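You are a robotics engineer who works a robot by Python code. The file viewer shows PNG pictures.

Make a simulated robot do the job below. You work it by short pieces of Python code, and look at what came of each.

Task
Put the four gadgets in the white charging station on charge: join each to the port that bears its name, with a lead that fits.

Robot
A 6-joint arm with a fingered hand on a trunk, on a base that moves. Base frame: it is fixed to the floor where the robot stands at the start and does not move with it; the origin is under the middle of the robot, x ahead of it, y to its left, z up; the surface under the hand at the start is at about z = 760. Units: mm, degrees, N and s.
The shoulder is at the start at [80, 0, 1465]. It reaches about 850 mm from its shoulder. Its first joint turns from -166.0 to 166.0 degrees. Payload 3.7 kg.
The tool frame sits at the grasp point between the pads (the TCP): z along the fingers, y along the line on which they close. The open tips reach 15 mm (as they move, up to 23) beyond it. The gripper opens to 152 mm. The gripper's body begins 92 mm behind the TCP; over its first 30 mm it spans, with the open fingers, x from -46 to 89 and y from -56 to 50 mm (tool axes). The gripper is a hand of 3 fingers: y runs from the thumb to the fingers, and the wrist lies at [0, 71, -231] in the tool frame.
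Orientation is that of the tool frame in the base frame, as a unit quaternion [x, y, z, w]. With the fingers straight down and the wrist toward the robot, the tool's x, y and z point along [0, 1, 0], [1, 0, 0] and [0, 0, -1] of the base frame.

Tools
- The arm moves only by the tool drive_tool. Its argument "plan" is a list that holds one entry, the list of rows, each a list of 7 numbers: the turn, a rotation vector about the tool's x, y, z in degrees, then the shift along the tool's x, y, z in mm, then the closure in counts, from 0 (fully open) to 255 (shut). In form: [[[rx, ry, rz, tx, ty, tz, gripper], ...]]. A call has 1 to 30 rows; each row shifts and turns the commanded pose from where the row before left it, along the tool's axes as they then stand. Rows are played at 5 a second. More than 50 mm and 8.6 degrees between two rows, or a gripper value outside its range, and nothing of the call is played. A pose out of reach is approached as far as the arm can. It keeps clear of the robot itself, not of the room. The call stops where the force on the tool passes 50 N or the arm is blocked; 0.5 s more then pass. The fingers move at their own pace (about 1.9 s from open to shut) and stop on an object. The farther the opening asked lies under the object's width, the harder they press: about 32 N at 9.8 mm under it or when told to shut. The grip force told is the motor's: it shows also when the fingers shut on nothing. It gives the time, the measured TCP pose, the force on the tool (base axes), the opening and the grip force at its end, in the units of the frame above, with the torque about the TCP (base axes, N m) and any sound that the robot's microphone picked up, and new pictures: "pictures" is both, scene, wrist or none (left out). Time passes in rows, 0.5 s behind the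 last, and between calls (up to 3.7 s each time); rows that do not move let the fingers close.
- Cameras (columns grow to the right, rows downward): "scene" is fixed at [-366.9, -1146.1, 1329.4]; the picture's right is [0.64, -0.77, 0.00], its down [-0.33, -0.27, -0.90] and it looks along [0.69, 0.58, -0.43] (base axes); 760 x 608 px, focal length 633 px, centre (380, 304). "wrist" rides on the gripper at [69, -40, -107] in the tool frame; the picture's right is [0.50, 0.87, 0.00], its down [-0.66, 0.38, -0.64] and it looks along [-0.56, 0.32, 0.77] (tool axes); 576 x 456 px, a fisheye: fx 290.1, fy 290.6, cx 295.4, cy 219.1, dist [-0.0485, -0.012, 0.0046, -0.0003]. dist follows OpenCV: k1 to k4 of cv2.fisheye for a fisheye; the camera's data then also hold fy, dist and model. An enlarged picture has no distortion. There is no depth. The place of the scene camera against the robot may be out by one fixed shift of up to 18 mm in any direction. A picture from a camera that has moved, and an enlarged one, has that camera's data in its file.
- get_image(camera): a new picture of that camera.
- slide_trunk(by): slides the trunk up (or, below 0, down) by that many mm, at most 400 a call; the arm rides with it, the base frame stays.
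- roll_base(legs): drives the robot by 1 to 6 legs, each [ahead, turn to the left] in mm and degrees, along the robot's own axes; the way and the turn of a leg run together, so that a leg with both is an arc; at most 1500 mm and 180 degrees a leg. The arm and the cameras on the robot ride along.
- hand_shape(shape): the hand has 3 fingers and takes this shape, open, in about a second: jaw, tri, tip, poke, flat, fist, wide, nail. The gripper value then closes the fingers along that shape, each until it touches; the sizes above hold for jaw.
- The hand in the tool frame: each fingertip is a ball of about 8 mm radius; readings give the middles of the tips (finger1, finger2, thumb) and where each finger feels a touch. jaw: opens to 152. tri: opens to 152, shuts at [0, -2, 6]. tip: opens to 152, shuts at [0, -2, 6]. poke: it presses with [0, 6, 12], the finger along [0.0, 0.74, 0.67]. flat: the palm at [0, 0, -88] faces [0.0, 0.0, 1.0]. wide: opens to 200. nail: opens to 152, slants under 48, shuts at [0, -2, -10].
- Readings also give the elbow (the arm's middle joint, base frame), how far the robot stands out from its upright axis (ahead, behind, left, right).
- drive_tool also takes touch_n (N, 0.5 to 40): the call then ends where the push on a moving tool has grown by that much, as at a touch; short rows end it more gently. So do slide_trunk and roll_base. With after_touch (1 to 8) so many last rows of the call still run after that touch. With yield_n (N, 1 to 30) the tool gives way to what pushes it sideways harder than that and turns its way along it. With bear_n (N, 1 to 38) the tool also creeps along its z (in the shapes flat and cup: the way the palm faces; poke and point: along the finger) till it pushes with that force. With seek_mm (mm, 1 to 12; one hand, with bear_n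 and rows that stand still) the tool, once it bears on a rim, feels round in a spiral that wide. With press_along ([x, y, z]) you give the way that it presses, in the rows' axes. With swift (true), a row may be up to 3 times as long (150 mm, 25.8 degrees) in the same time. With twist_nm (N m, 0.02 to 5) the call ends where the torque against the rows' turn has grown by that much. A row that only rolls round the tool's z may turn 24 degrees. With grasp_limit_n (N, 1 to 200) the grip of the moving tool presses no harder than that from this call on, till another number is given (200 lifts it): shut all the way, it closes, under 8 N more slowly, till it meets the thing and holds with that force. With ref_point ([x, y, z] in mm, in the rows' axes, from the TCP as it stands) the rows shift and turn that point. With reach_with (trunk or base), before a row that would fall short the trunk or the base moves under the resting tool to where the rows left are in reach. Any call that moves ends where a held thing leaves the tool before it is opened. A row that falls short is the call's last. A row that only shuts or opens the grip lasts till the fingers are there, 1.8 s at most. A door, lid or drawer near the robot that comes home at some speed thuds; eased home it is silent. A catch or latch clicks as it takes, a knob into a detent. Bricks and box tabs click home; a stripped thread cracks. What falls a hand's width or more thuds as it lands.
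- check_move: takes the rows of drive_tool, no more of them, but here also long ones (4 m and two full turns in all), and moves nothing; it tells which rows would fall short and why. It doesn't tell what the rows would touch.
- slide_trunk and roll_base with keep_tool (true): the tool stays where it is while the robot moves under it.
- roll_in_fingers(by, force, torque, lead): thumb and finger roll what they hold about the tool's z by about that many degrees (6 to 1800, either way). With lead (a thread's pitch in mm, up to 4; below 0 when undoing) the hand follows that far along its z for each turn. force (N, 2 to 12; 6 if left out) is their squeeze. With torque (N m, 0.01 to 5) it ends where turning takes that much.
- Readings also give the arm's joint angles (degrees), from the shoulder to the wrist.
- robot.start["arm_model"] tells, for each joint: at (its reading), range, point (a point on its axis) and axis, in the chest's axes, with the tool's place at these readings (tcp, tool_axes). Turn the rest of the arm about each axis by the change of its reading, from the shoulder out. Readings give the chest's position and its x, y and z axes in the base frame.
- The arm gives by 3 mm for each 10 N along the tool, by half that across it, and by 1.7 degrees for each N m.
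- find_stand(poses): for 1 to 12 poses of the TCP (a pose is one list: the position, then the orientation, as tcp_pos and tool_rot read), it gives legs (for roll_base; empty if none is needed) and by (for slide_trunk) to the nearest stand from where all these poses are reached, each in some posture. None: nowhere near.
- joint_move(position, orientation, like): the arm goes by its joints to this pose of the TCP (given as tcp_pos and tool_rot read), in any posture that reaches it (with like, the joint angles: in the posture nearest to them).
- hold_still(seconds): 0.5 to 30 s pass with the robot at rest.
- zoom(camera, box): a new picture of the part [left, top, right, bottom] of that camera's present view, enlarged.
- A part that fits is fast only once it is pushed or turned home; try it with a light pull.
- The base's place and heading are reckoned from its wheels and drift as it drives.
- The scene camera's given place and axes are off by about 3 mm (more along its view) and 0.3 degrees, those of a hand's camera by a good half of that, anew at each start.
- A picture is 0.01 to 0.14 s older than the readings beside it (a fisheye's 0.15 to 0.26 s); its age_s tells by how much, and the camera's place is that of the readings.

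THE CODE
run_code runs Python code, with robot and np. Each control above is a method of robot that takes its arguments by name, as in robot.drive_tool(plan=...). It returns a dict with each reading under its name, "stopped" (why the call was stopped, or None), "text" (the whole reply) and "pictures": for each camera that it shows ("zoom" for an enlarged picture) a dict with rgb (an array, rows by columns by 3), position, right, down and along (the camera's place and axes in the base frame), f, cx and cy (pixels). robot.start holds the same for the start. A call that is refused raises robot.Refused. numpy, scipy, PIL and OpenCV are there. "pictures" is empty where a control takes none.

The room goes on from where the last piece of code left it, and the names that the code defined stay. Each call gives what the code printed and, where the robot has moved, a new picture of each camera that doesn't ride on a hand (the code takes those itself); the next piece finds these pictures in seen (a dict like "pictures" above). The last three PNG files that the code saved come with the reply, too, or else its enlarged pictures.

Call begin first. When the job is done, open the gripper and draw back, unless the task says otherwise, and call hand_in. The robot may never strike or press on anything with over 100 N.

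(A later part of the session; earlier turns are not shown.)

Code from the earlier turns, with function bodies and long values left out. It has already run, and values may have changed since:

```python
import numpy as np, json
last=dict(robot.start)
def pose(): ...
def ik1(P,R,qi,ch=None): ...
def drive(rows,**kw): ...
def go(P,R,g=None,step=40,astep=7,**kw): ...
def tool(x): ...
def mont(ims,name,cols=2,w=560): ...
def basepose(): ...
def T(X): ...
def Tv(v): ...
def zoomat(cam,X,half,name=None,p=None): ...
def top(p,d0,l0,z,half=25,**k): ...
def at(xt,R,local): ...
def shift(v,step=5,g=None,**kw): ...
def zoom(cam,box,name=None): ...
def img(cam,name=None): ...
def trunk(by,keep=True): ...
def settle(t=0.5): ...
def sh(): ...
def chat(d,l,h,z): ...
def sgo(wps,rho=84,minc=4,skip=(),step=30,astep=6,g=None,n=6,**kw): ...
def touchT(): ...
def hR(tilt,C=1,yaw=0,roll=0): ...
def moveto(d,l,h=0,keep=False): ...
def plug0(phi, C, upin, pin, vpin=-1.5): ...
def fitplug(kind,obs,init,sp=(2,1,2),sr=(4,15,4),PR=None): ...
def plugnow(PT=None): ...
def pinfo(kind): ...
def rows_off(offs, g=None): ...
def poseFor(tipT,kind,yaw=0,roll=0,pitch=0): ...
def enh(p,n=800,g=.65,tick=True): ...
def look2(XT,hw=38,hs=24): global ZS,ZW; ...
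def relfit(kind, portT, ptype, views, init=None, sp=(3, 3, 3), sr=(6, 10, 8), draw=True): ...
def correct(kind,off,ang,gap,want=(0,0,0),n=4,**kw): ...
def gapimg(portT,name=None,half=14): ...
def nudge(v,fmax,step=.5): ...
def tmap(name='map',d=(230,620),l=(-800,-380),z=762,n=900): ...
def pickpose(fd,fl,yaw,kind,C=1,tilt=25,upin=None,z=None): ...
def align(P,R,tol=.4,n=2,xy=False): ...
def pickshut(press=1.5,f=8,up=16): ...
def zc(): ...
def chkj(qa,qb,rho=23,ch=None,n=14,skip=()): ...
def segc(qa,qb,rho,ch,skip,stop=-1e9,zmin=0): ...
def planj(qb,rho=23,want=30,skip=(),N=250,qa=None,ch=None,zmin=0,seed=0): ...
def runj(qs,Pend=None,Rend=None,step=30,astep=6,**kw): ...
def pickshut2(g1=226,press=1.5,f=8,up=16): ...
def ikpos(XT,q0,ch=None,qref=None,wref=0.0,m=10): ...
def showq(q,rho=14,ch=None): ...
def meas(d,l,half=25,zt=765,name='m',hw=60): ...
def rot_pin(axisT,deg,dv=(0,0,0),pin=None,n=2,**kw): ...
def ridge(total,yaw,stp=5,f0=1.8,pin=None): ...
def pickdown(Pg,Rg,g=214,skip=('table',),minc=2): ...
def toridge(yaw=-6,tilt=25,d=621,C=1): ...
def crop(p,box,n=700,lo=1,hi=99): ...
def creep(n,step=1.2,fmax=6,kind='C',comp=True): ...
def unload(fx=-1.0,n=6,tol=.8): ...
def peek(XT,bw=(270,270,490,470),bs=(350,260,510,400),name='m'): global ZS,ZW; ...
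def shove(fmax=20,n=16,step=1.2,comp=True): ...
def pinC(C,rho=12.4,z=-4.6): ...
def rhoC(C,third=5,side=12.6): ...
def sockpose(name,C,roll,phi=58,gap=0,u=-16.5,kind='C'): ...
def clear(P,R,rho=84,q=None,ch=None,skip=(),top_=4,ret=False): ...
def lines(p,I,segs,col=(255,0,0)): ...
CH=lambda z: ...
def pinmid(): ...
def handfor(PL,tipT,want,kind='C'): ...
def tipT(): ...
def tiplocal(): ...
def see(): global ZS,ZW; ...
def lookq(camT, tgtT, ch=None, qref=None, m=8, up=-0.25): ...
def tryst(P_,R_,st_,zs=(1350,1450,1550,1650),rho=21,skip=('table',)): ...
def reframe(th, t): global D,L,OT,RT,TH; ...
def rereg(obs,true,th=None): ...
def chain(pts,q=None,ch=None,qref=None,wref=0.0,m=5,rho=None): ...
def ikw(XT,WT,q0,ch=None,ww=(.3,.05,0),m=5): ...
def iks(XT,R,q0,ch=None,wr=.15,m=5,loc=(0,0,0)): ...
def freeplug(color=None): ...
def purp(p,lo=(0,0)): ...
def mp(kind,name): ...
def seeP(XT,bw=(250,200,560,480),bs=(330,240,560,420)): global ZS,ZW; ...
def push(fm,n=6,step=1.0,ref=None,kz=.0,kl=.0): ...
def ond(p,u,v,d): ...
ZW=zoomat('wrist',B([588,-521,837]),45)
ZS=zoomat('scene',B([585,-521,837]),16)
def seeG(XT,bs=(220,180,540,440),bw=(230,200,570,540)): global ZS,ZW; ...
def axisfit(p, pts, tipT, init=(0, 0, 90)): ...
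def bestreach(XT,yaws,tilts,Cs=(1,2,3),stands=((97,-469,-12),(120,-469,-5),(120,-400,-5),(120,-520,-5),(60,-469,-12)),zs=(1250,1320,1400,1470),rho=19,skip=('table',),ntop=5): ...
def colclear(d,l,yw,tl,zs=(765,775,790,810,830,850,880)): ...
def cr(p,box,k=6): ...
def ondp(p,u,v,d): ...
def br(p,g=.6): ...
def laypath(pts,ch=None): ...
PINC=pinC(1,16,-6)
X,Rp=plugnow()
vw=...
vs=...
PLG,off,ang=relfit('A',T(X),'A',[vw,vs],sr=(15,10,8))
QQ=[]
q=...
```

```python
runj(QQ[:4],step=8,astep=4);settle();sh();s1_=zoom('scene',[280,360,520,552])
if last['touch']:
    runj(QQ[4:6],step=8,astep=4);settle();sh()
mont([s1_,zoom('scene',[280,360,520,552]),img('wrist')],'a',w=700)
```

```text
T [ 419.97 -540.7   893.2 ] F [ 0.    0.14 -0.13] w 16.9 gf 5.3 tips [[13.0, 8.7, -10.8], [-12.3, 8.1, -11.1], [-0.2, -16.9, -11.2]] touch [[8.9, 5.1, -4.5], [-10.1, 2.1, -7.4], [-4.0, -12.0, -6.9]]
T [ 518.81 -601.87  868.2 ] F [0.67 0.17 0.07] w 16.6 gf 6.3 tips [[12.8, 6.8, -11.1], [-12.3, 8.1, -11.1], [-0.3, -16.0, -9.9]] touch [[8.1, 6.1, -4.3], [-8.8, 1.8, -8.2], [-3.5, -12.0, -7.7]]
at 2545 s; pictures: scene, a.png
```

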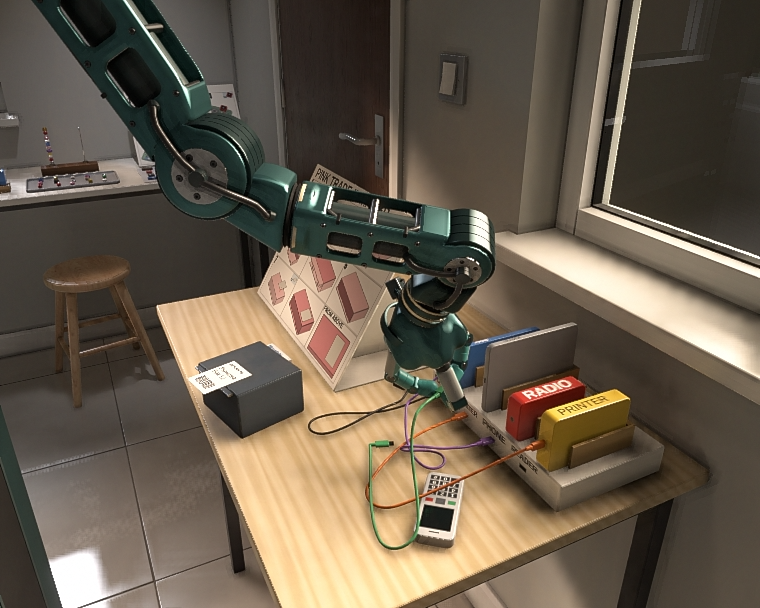

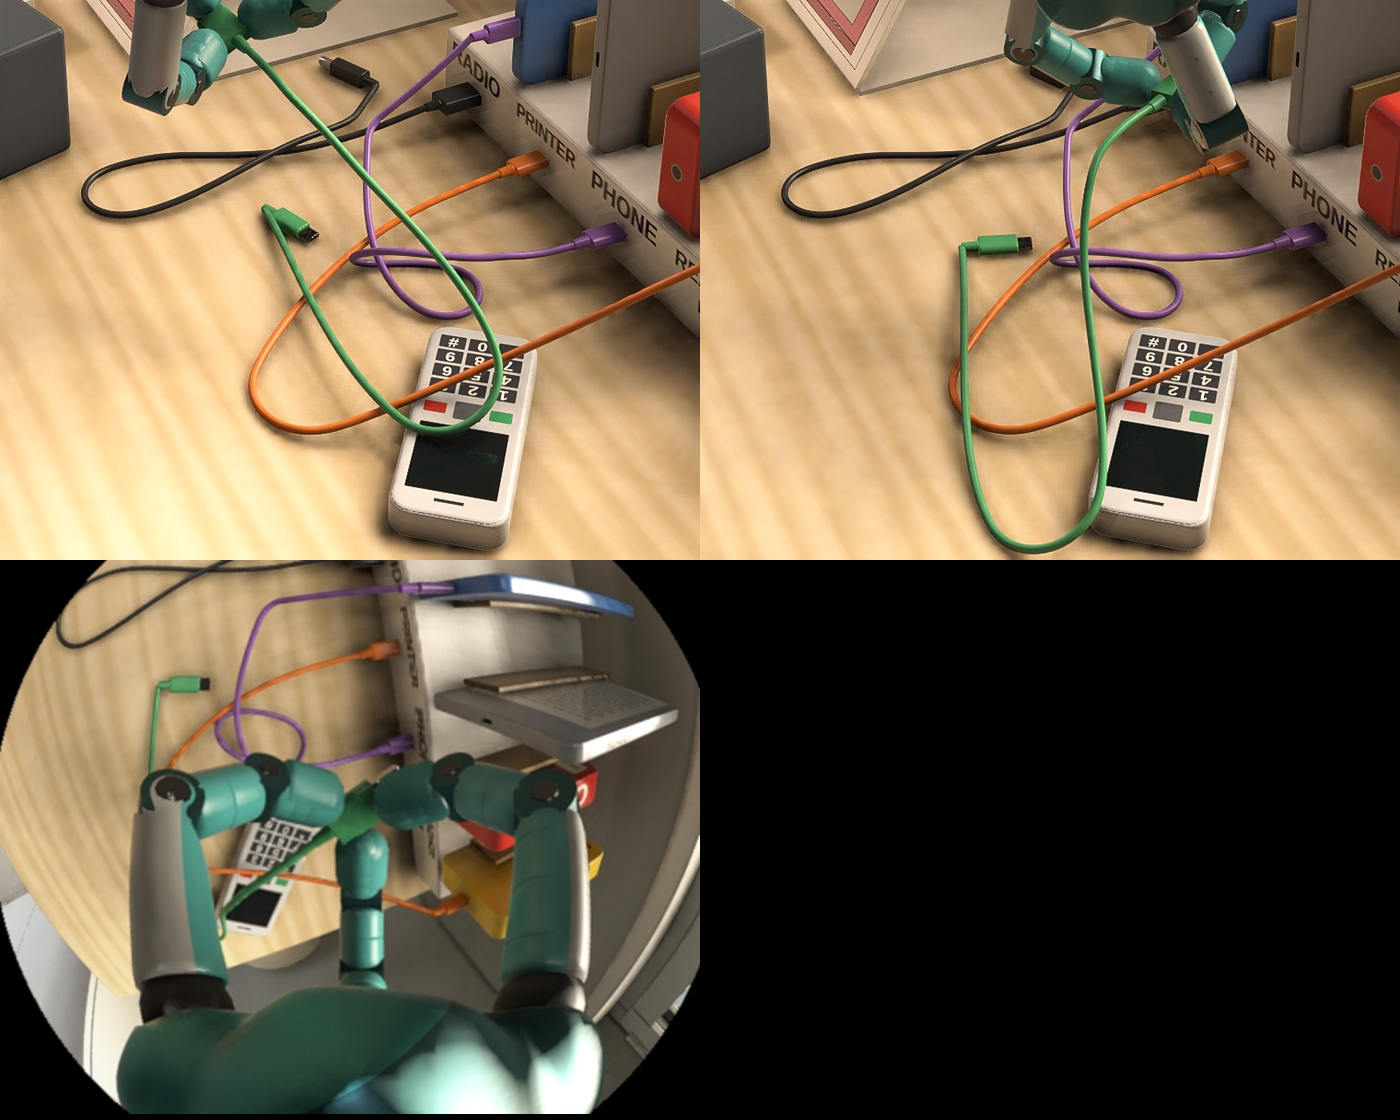

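```python
RHA=[13,15.5,15.5]
for z_ in (1480,1400):
  ch=chat(*basepose(),z_);q=np.array([17,26,0,46,29,-90,19.])
  for tl in (22,30,40,50,60):
    Rr=hR(tl,1);Pp=at([590-28.5,-616.5,797],Rr,PINC);q,e=ik1(Pp,Rr,q,ch);print(z_,tl,q.round(),round(e,1),clear(Pp,Rr,RHA,q,ch)[:3])
for z_ in (1400,1340):
  ch=chat(*basepose(),z_)
  for tl in (45,55):
    Rr=hR(tl,1);Pp=at([590-28.5,-688,777.5],Rr,PINC);q,e=ik1(Pp,Rr,q,ch);print(z_,tl,q.round(),round(e,1),clear(Pp,Rr,RHA,q,ch)[:3])
```

```text
1480 22 [ 14.  38.   0.  13.  31. -69.  11.] 29.3 [(2.8, 'station', 'f1.0.0.3'), (11.9, 'pP', 'f2.0.0.0'), (12.5, 'gRADIO', 'f1.1.1.0')]
1480 30 [ 16.  36.   0.  13.  36. -64.   3.] 18.6 [(6.2, 'station', 'f1.0.0.0'), (11.7, 'pP', 'f2.0.0.0'), (12.5, 'gRADIO', 'f1.1.1.0')]
1480 40 [ 19.  33.   0.  13.  44. -59. -10.] 11.5 [(9.8, 'station', 'f1.0.0.0'), (11.5, 'pP', 'f2.0.0.0'), (13.9, 'gREADER', 'f1.1.1.0')]
1480 50 [ 21.  30.   0.  13.  53. -56. -25.] 12.4 [(11.2, 'pP', 'f2.0.0.0'), (13.6, 'station', 'f1.0.0.0'), (17.2, 'gRADIO', 'f1.0.1.0')]
1480 60 [ 24.  26.   0.  13.  63. -54. -39.] 21.0 [(10.8, 'pP', 'f2.0.0.0'), (11.1, 'handset', 'f2.1.1.0'), (17.2, 'station', 'f1.0.0.0')]
1400 22 [ 15.  31.   0.  44.  30. -92.  23.] 0.0 [(2.8, 'station', 'f1.0.0.3'), (11.9, 'pP', 'f2.0.0.0'), (12.5, 'gRADIO', 'f1.1.1.0')]
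1400 30 [ 17.  24.   0.  54.  33. -90.  19.] 0.0 [(6.2, 'station', 'f1.0.0.0'), (11.7, 'pP', 'f2.0.0.0'), (12.5, 'gRADIO', 'f1.1.1.0')]
1400 40 [ 19.  18.   0.  60.  37. -85.  11.] 0.0 [(9.8, 'station', 'f1.0.0.0'), (11.5, 'pP', 'f2.0.0.0'), (13.9, 'gREADER', 'f1.1.1.0')]
1400 50 [ 22.  14.   0.  61.  43. -78.   0.] 0.0 [(11.2, 'pP', 'f2.0.0.0'), (13.6, 'station', 'f1.0.0.0'), (17.2, 'gRADIO', 'f1.0.1.0')]
1400 60 [ 25.  12.   0.  57.  52. -72. -14.] 0.0 [(10.8, 'pP', 'f2.0.0.0'), (11.1, 'handset', 'f2.1.1.0'), (17.2, 'station', 'f1.0.0.0')]
1400 45 [ 29.  31.   0.  30.  41. -75. -11.] 0.0 [(2.5, 'station', 'f1.0.0.7'), (8.8, 'table', 'f3.0.1.0'), (11.6, 'gPRINTER', 'f1.0.1.0')]
1400 55 [ 32.  30.   0.  25.  49. -69. -25.] 0.0 [(5.9, 'table', 'f3.0.1.0'), (8.8, 'station', 'f1.0.0.7'), (10.5, 'handset', 'f3.2.0.3')]
1340 45 [ 29.  22.   0.  60.  39. -91.   3.] 0.0 [(2.5, 'station', 'f1.0.0.7'), (8.8, 'table', 'f3.0.1.0'), (11.6, 'gPRINTER', 'f1.0.1.0')]
1340 55 [ 32.  19.   0.  59.  45. -86.  -8.] 0.0 [(5.9, 'table', 'f3.0.1.0'), (8.8, 'station', 'f1.0.0.7'), (10.5, 'handset', 'f3.2.0.3')]
at 2545 s; pictures: none, as the robot has not moved
```

```python
trunk(1365-last['chest position'][2]);Rr=hR(27,1)
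sgo([(at([535,-618,840],Rr,PINC),Rr),(at([549,-618,799],Rr,PINC),Rr)],rho=RHA,step=6,astep=3,touch_n=4);settle();sh();pinfo('A')
X,Rp=plugnow();look2(T(X+Rp@[0,0,0]),hw=75,hs=34)
```

```text
trunk None 1434.6
worst ((11.5, 'gRADIO', 'f1.1.1.0'), array([ 558.85, -618.  ,  797.29])) ikerr 0.0 q [ 17.18  28.3    0.    39.33  31.32 -83.44  14.51]
T [ 557.95 -617.32  795.7 ] F [ 0.1  -0.32 -0.31] w 16.6 gf 7.0 tips [[13.1, 7.4, -11.7], [-12.3, 8.1, -11.1], [0.5, -16.1, -10.4]] touch [[6.5, 5.8, -3.2], [-9.6, 1.4, -6.6], [-3.7, -11.1, -7.0]]
tip [ 578.61 -619.37  801.94] yaw,pitch,roll [-3.37  4.65 -1.29]
at 2551 s; pictures: scene, zw.png, zs.png
```

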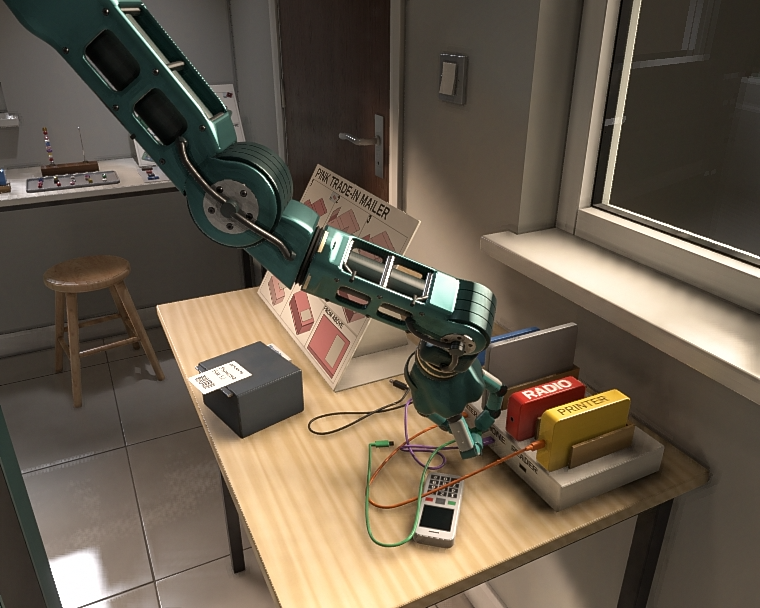

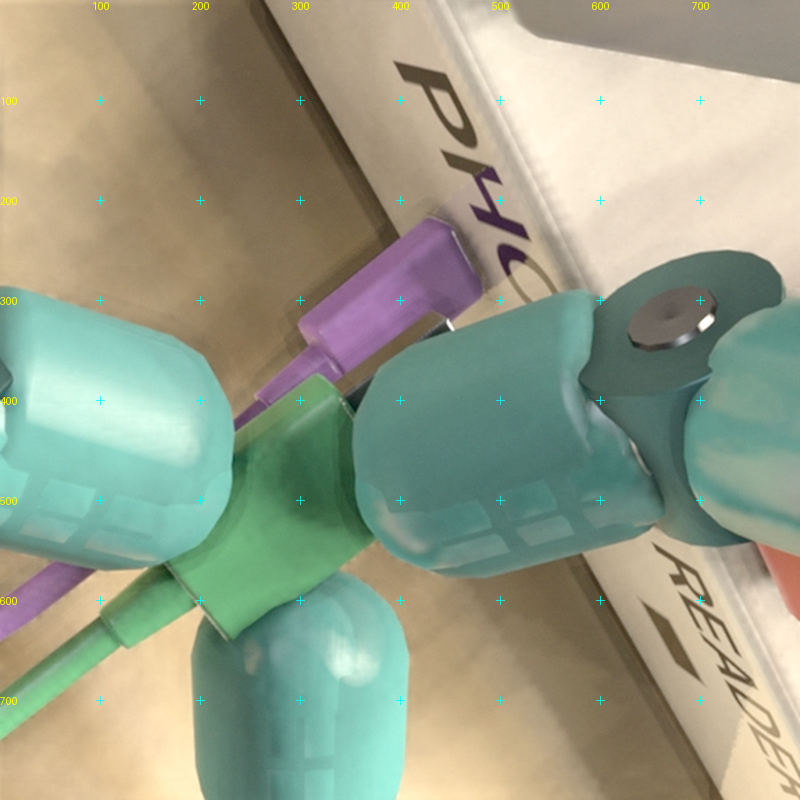

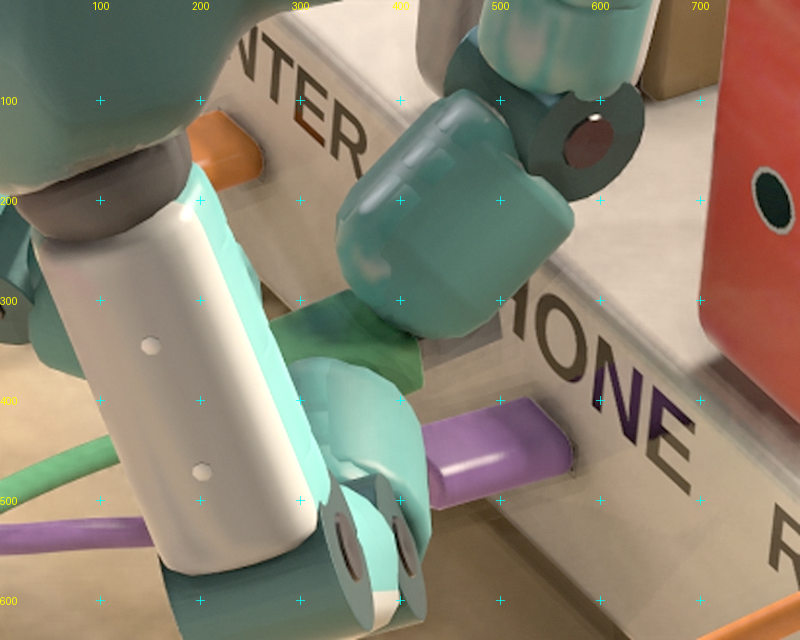

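```python
trunk(1370-last['chest position'][2]);Rr=hR(22,1,yaw=3)
go(at([553,-618,796.5],Rr,PINC),Rr,step=3,astep=2);align(at([553,-618,796.5],Rr,PINC),Rr);pinfo('A')
r=shift([12,0,0],step=.6,touch_n=1.5);settle();sh();pinfo('A');print(touchT())
look2([582,-618,797],hw=60,hs=26)
```

```text
trunk None 1368.8
tip [ 583.15 -618.9   800.5 ] yaw,pitch,roll [-0.26 -0.64 -1.51]
STOP: stopped in row 16: the force on the tool changed by as much as was asked; the commanded pose now lies on the row's line, as far along as the tool got []
T [ 570.44 -617.84  795.9 ] F [-0.11  0.29  0.02] w 16.0 gf 7.5 tips [[13.3, 7.1, -11.5], [-12.3, 8.1, -11.1], [0.5, -16.1, -10.4]] touch [[5.8, 6.0, -3.8], [-10.1, 2.0, -7.9], [-4.1, -11.2, -6.6]]
tip [ 591.68 -618.71  800.15] yaw,pitch,roll [-0.14 -0.79 -1.51]
[array([ 576.59, -619.81,  802.41]), array([ 560.69, -625.17,  800.35]), array([ 559.09, -610.8 ,  798.64])]
at 2561 s; pictures: scene, zw.png, zs.png
```

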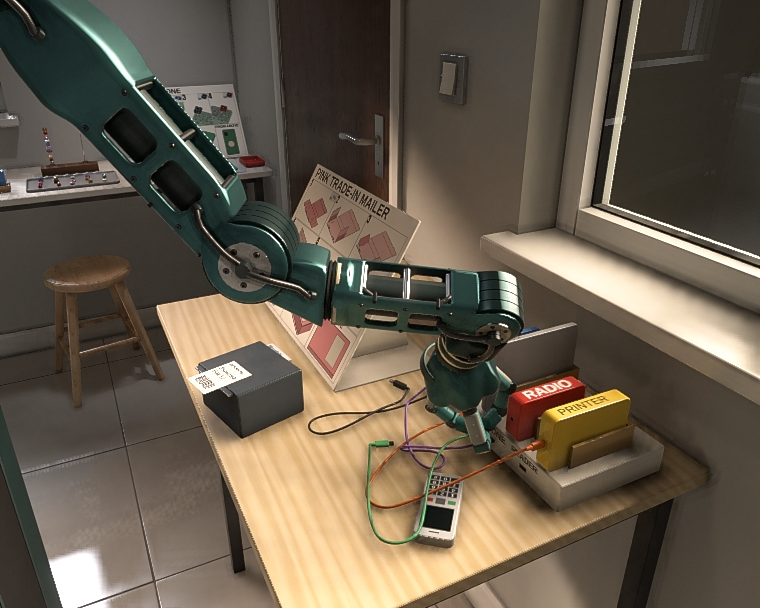

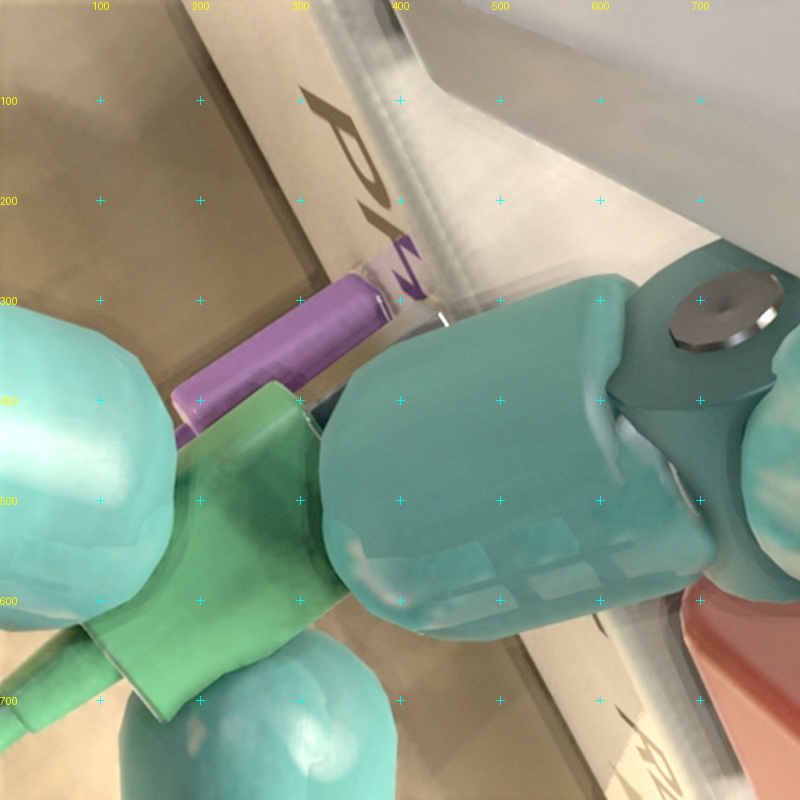

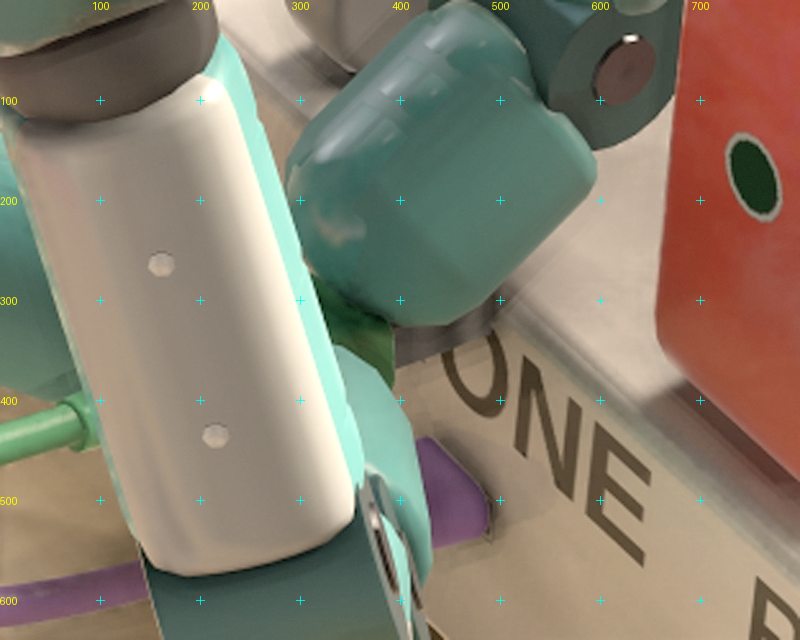

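```python
PC=np.array([-7.1,-4.6,-7.2])
shift([-1,0,-2.5],step=1)
for i in range(5):
    F=nudge([.9,0,0],8,step=.45)
    if F[0]<-2.5: break
drive([[0,0,0,0,0,0,255]]*2,grasp_limit_n=3);settle();sh();z00=T(tool(PC))[2]
def facepivot(total,f0=3.2,stp=4,z0=None):
    for i in range(int(round(total/stp))):
        F=Tv(last['mean force']);x=T(tool(PC))
        rot_pin([0,-1,0],stp,[np.clip((F[0]+f0)*.35,-.8,.8),0,0 if z0 is None else np.clip((z0-x[2])*.6,-.6,.8)],PC);settle();F=Tv(last['mean force'])
        print(round(np.degrees(np.arccos(-pose()[1][2,2]))),T(tool(PC)),'F',F,last['grip_width'],last['grip_force'],last.get('touch'))
        if np.linalg.norm(F)>8: print('too much');break
facepivot(16,z0=z00+.7)
look2([578,-618,797],hw=65,hs=28)
```

```text
[ 569.16 -617.75  792.4 ] F [-0.34 -0.22  0.09] w 15.9 gf 7.6 [array([ 575.51, -619.25,  798.89]), array([ 558.92, -625.4 ,  798.9 ]), array([ 558.17, -610.26,  795.08])] None [] []
[ 570.15 -619.01  792.1 ] F [-2.13  0.72 -0.57] w 16.4 gf 8.2 [array([ 576.27, -620.93,  798.92]), array([ 559.9 , -626.19,  797.53]), array([ 558.38, -611.96,  795.53])] None [] []
[ 570.4  -618.84  792.2 ] F [-2.86  0.1  -0.52] w 16.3 gf 7.6 [array([ 576.89, -619.65,  799.87]), array([ 560.14, -626.22,  796.97]), array([ 559.11, -611.96,  795.46])] None [] []
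T [ 571.  -618.3  793.3] F [-1.47  0.07 -0.19] w 16.8 gf 2.8 tips [[12.4, 7.1, -12.0], [-12.6, 7.4, -10.6], [0.1, -17.0, -10.8]] touch [None, [-11.2, 1.4, -6.8], [-5.7, -12.5, -5.9]]
26 [ 560.82 -618.02  797.09] F [-0.87  0.21 -0.27] 16.6 2.9 [None, [-10.6, 2.0, -6.8], [-5.5, -12.1, -5.1]]
30 [ 562.44 -618.49  797.76] F [-1.98 -0.3  -0.35] 16.6 2.9 [None, [-11.3, 2.0, -6.6], [-5.4, -12.0, -4.9]]
34 [ 563.31 -617.44  797.27] F [-0.8   0.11  0.41] 16.2 3.7 [None, [-10.2, 1.5, -5.9], [-4.7, -11.8, -3.9]]
38 [ 562.78 -618.03  797.18] F [-0.32 -0.22 -0.34] 16.1 3.0 [None, [-10.4, 0.7, -6.7], [-5.1, -11.5, -2.0]]
at 2573 s; pictures: scene, zw.png, zs.png
```

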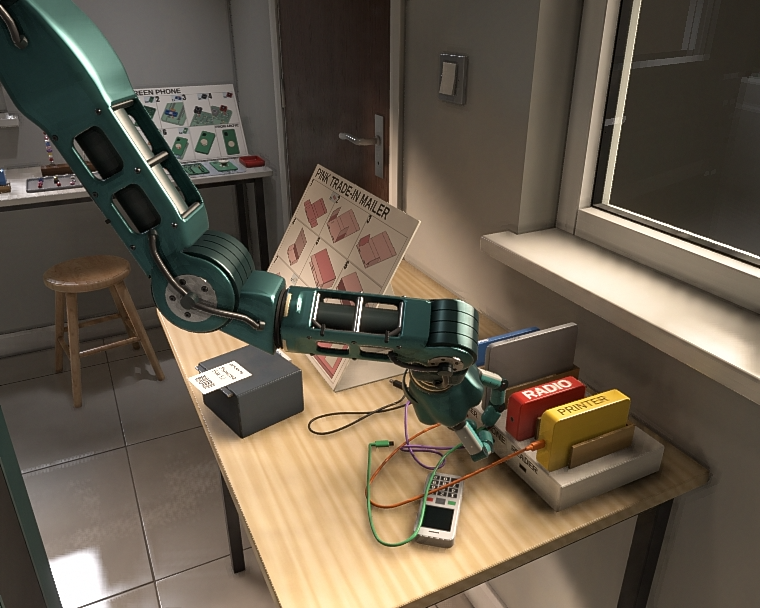

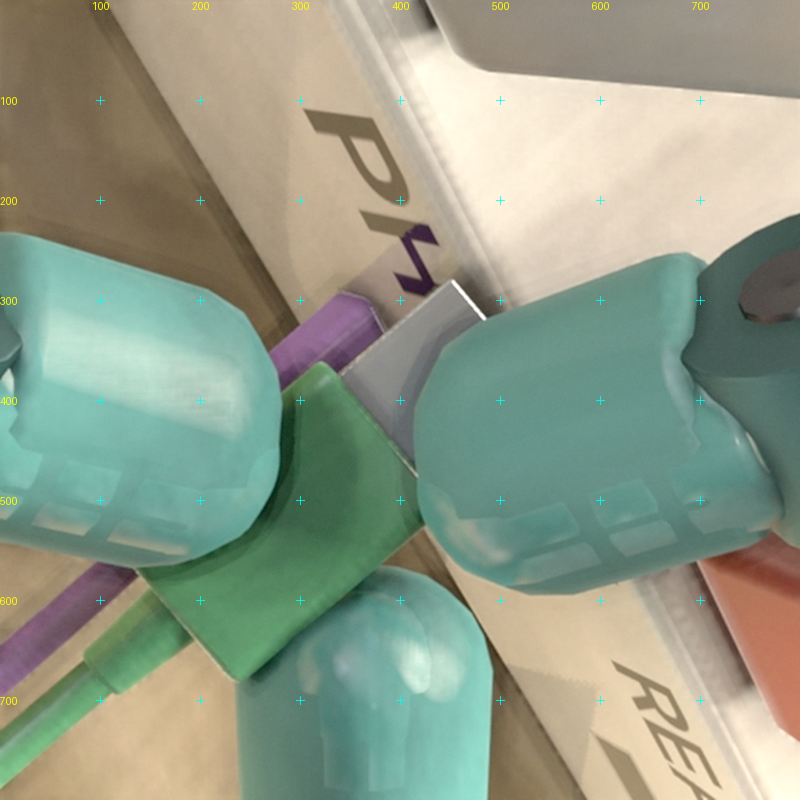

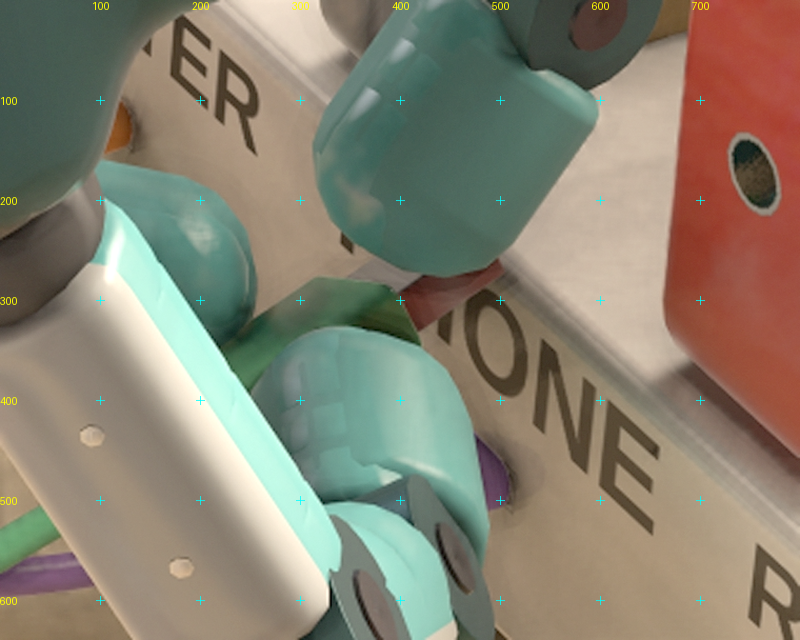

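```python
drive([[0,0,0,0,0,0,255]]*2,grasp_limit_n=7);shift([-14,0,3],step=3);settle();sh();pinfo('A')
X,Rp=plugnow();look2(T(X+Rp@[-5,0,0]),hw=62,hs=28)
```

```text
T [ 560.8  -617.06  798.5 ] F [ 0.38 -0.31  0.14] w 13.9 gf 7.2 tips [[10.5, 6.0, -11.8], [-12.1, 7.2, -10.3], [0.0, -17.1, -9.5]] touch [[2.2, 6.2, -6.0], [-11.0, 0.5, -7.2], [-5.4, -12.4, -2.5]]
tip [ 580.05 -617.92  808.43] yaw,pitch,roll [-0.15 15.18 -1.61]
at 2576 s; pictures: scene, zw.png, zs.png
```

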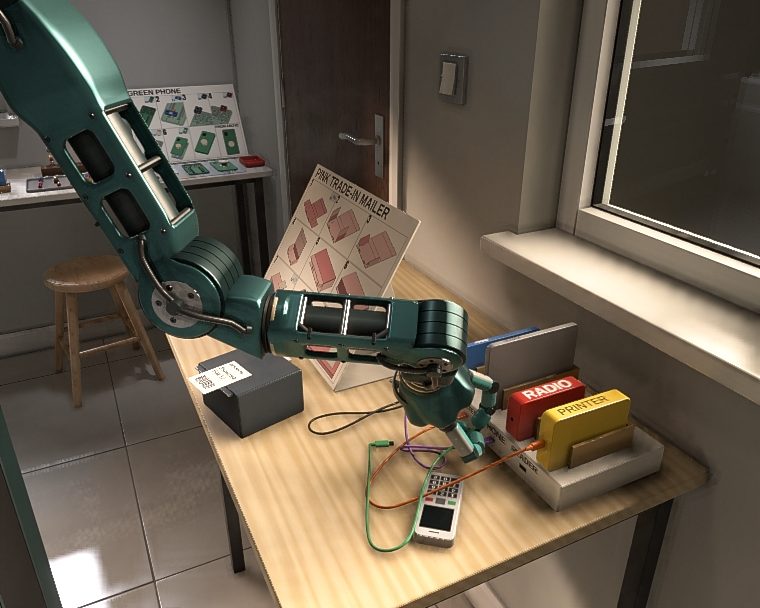

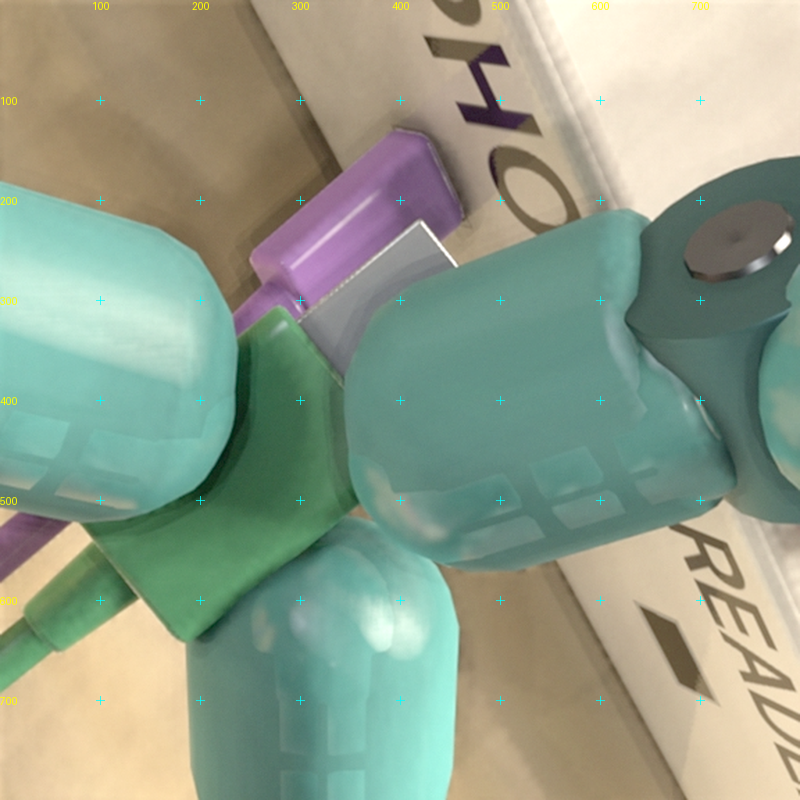

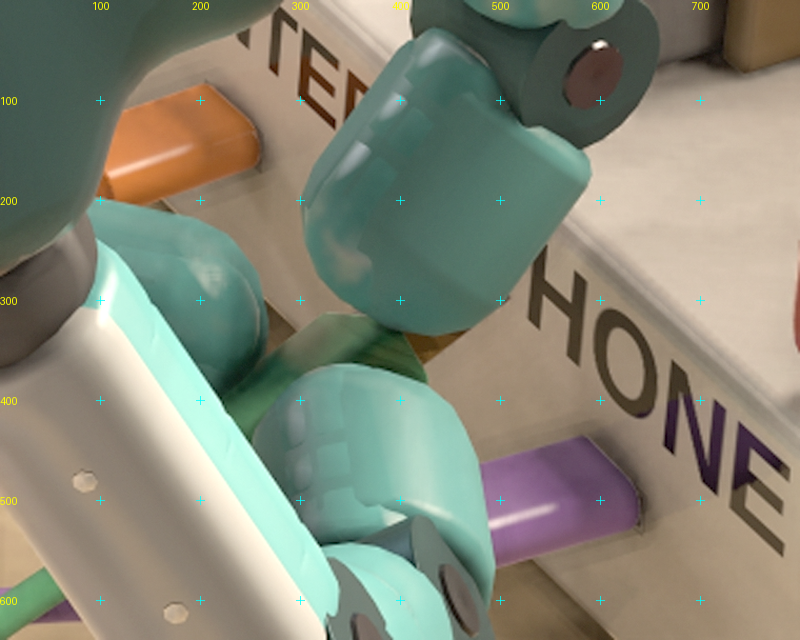

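```python
PINC=np.array([-7.5,-4.6,-6.]);RH=[11,15.5,16.5]
shift([-12,0,45],step=6)
trunk(1420-last['chest position'][2])
Rr=hR(27,1,yaw=-6)
sgo([(at([520,-580,880],Rr,PINC),Rr),(at([540,-523,900],Rr,PINC),Rr),(at([614,-523,893],Rr,PINC),Rr)],rho=RH,step=8,astep=3);settle();sh()
W=img('wrist');zw=zoomat('wrist',tool(PINC),90,None,W)
mont([top(zw,620,-521,873.5,half=35),zoomat('scene',tool(PINC),36)],'a',w=700)
```

```text
trunk None 1418.8
worst ((10.3, 'gREADER', 'f2.1.0.7'), array([ 624.48, -524.34,  891.65])) ikerr 0.0 q [  1.67  25.03   0.    70.14  34.2  -95.02  47.23]
T [ 623.29 -523.14  891.3 ] F [ 0.25  0.05 -0.07] w 12.7 gf 6.8 tips [[10.5, 6.0, -11.8], [-12.6, 6.9, -10.2], [-0.9, -16.2, -9.9]] touch [[3.2, 5.9, -4.0], [-10.8, 2.0, -7.4], [-5.8, -10.7, -1.7]]
at 2586 s; pictures: scene, a.png
```

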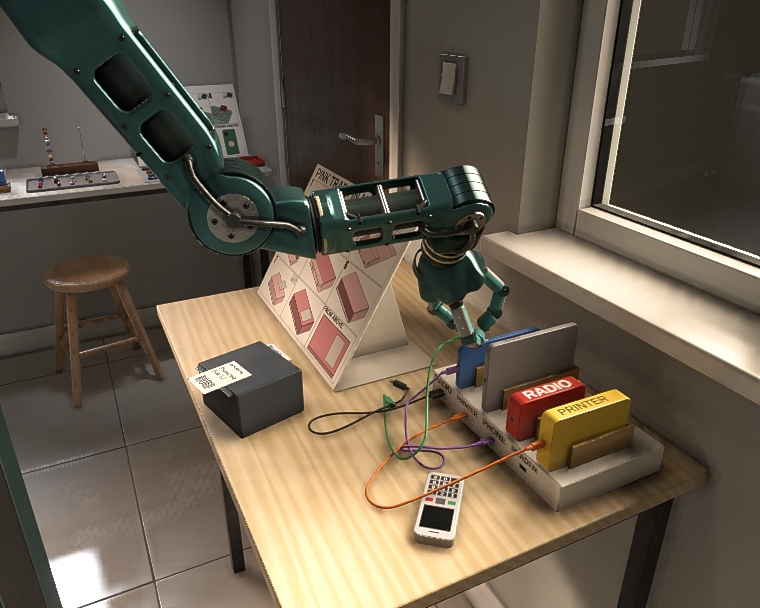

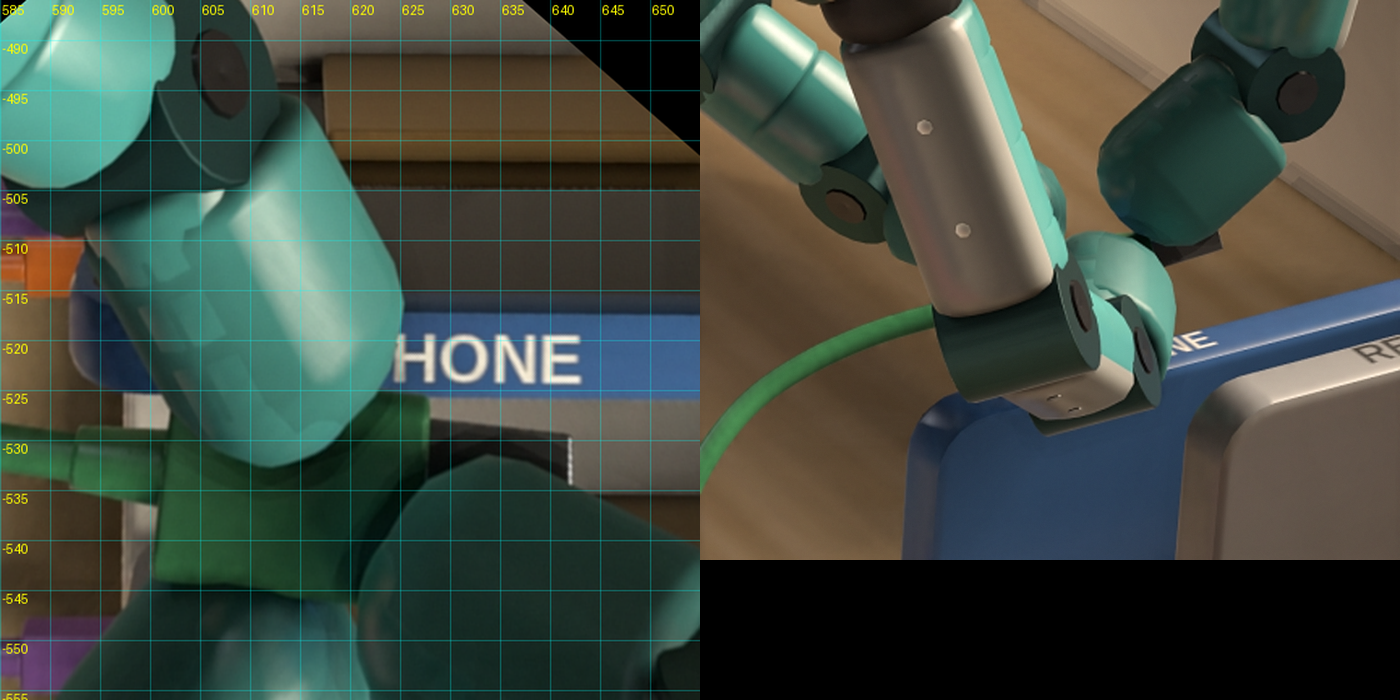

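```python
shift([0,1.3,-8],step=3);shift([0,0,-12],step=.7,touch_n=1.2);settle();sh();print(T(tool(PINC)),touchT())
for i in range(4):
    F=nudge([0,0,-.8],8,step=.4)
    if F[2]>3: break
drive([[0,0,0,0,0,0,255]]*3,grasp_limit_n=3);settle();sh();print(touchT())
for i in range(4):
    F=Tv(last['mean force'])
    if F[2]>3.8: break
    nudge([0,np.clip(F[1]*.3,-.4,.4),-.8],8,step=.4)
mont([zoomat('wrist',tool(PINC),62),zoomat('scene',tool(PINC),28)],'a',w=700)
```

```text
STOP: stopped in row 8: the force on the tool changed by as much as was asked; the commanded pose now lies on the row's line, as far along as the tool got []
T [ 623.84 -520.58  880.6 ] F [0.51 0.18 1.38] w 13.1 gf 6.9 tips [[10.0, 6.5, -11.7], [-12.9, 8.2, -10.6], [-0.9, -16.2, -9.9]] touch [[2.0, 5.7, -4.7], [-11.5, 2.2, -6.8], [-5.1, -10.7, -2.2]]
[ 613.35 -519.28  881.88] [array([ 625.33, -524.71,  886.87]), array([ 612.12, -527.09,  882.52]), array([ 614.89, -512.91,  878.08])]
[ 621.94 -521.52  879.4 ] F [ 0.45 -0.02  1.84] w 13.2 gf 6.8 [array([ 623.36, -525.55,  886.19]), array([ 611.42, -527.85,  881.94]), array([ 612.36, -513.67,  877.23])] None [] []
[ 623.41 -521.72  879.2 ] F [-0.33  0.    2.07] w 12.9 gf 7.0 [array([ 625.91, -526.68,  885.01]), array([ 612.31, -527.53,  881.64]), array([ 614.2 , -514.07,  877.  ])] None [] []
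[ 623.49 -521.31  879.  ] F [0.09 0.11 2.83] w 12.9 gf 6.7 [array([ 625.7 , -525.29,  885.63]), array([ 612.29, -527.88,  881.19]), array([ 615.51, -513.19,  876.29])] None [] []
[ 623.94 -521.61  878.4 ] F [-0.33 -0.26  4.6 ] w 12.7 gf 6.9 [array([ 626.02, -525.84,  884.29]), array([ 612.42, -527.12,  880.38]), array([ 615.45, -513.98,  875.81])] None [] []
T [ 624.08 -521.63  878.1 ] F [0.37 0.31 3.42] w 14.6 gf 2.7 tips [[11.0, 7.2, -11.0], [-13.3, 7.2, -10.1], [-0.9, -16.2, -9.9]] touch [None, [-11.6, 2.1, -8.7], [-5.6, -12.2, -2.7]]
[None, array([ 611.36, -527.98,  881.67]), array([ 613.97, -512.76,  875.5 ])]
[ 624.1  -521.49  877.9 ] F [0.45 0.16 4.24] w 15.2 gf 3.0 [None, array([ 612.38, -527.88,  880.74]), array([ 614.18, -512.24,  875.71])] None [] []
at 2598 s; pictures: scene, a.png
```

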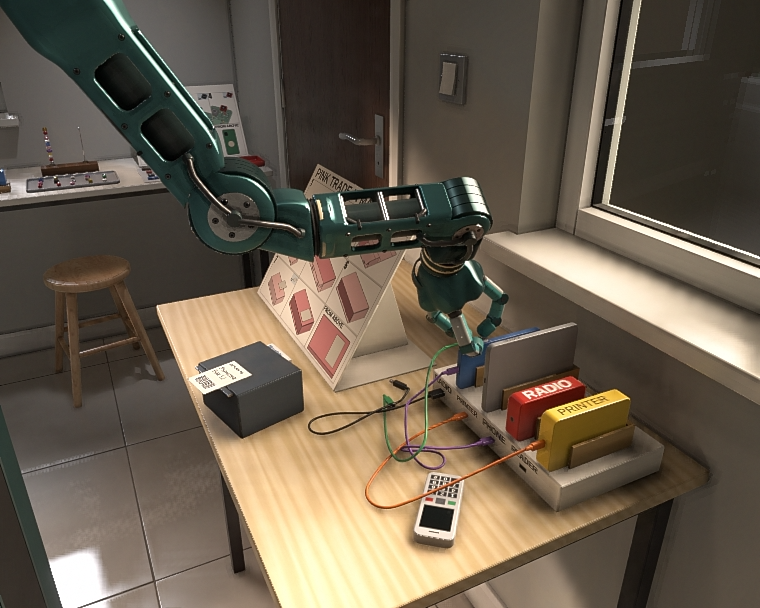

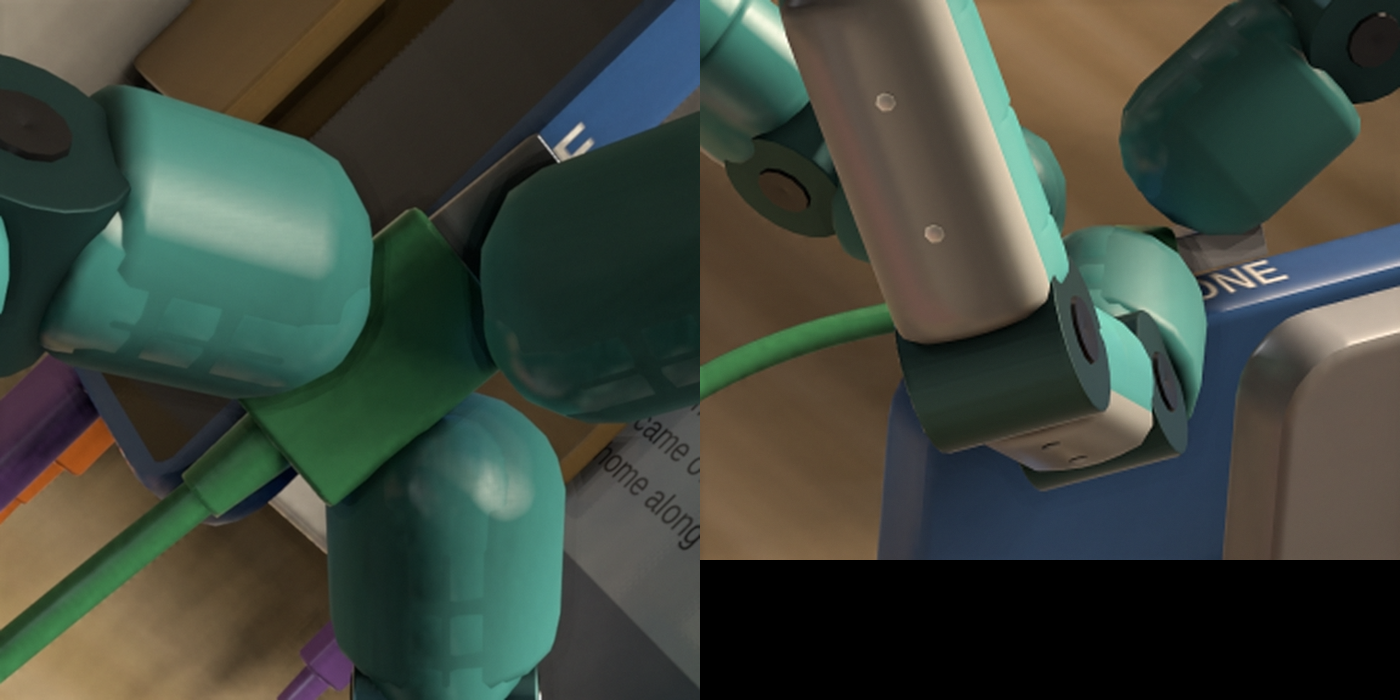

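```python
nudge([0,0,1.3],8);nudge([0,-3.2,0],8)
drive([[0,0,0,0,0,0,255]]*2,grasp_limit_n=2);settle()
for i in range(7):
    F=nudge([0,0,-.8],9,step=.4);tch=touchT()
    if F[2]>5.5 or (tch[1] is not None and tch[2] is not None and abs(tch[1][2]-tch[2][2])<1.2 and F[2]>3): break
mont([zoomat('wrist',tool(PINC),62),zoomat('scene',tool(PINC),28)],'a',w=700)
```

```text
[ 624.1  -521.49  878.  ] F [0.23 0.23 2.75] w 15.2 gf 3.3 [None, array([ 612.24, -527.13,  881.86]), array([ 613.15, -512.76,  876.21])] None [] []
[ 623.87 -522.74  879.5 ] F [0.56 3.3  3.24] w 15.2 gf 2.8 [None, array([ 611.74, -529.23,  883.04]), array([ 613.92, -513.91,  878.33])] None [] []
[ 623.96 -523.05  879.4 ] F [-0.4   3.11  4.04] w 14.7 gf 2.1 [None, array([ 611.91, -529.14,  883.05]), array([ 613.89, -514.58,  877.84])] None [] []
[ 623.79 -522.8   879.  ] F [0.58 2.19 5.87] w 15.0 gf 2.3 [None, array([ 611.3 , -529.35,  881.77]), array([ 613.16, -513.67,  878.66])] None [] []
at 2605 s; pictures: scene, a.png
```

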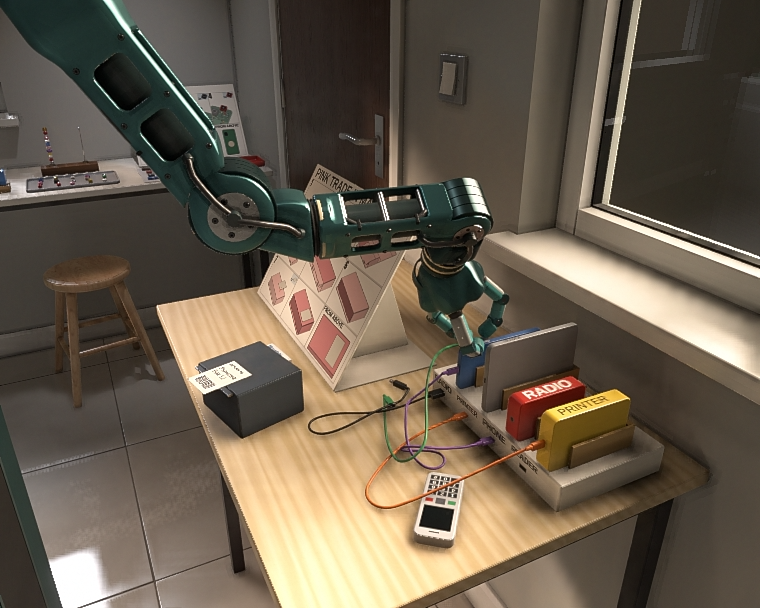

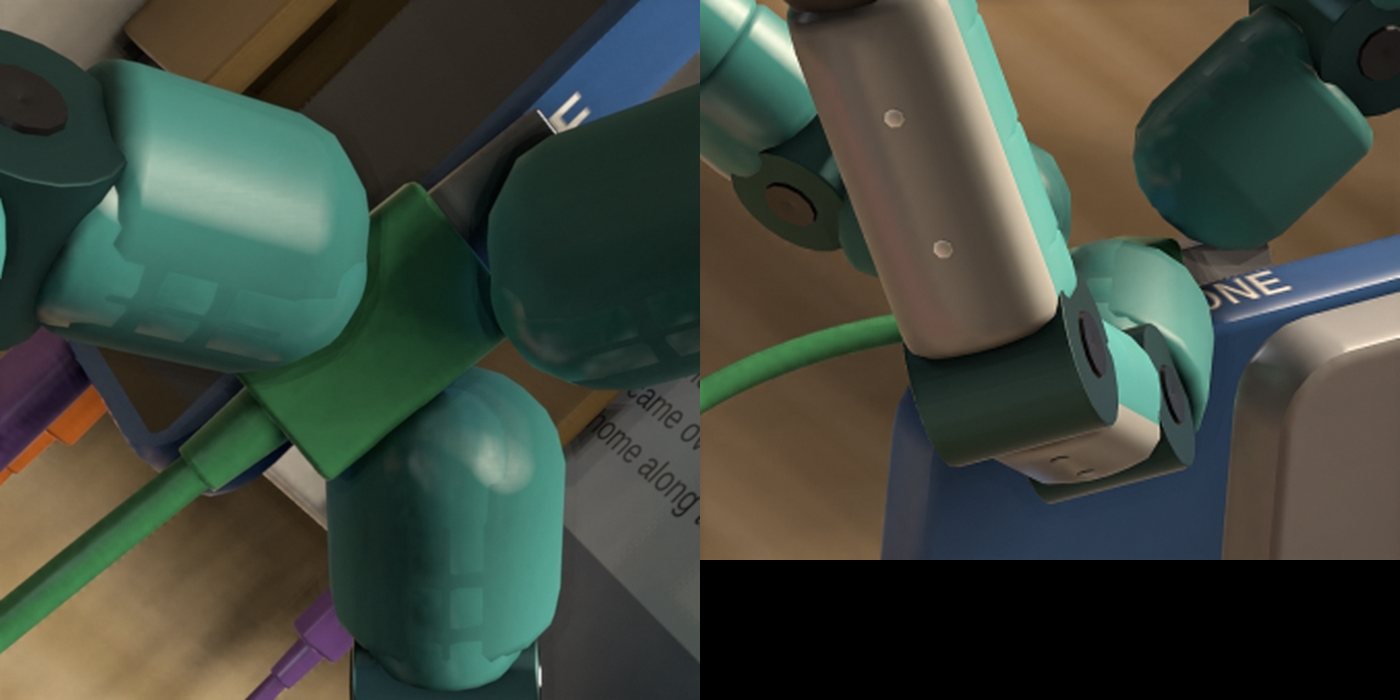

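```python
drive([[0,0,0,0,0,0,255]]*2,grasp_limit_n=1.5);settle()
PC=np.array([-8.3,-5,-6.]);ridge(20,-6,f0=5,pin=PC);print(touchT())
mont([zoomat('wrist',tool(PINC),62),zoomat('scene',tool(PINC),28)],'a',w=700)
```

```text
32 [ 613.39 -522.52  878.77] F [-0.06  1.99  4.41] 16.3 1.6 [None, [-10.5, 2.5, -7.8], [-4.8, -11.9, -5.6]]
37 [ 612.32 -522.89  878.94] F [0.08 1.53 4.13] 16.1 1.7 [None, [-10.8, 1.7, -7.9], [-5.3, -12.0, -5.0]]
42 [ 612.23 -521.92  879.8 ] F [-0.21  0.78  4.01] 16.0 1.3 [None, [-10.8, 2.7, -8.4], [-4.5, -12.0, -6.2]]
47 [ 612.77 -521.11  878.59] F [0.08 0.53 4.21] 16.0 1.7 [None, [-11.4, 2.3, -8.6], [-5.5, -11.4, -5.5]]
[None, array([ 610.07, -528.79,  880.4 ]), array([ 612.75, -514.18,  877.03])]
at 2612 s; pictures: scene, a.png
```

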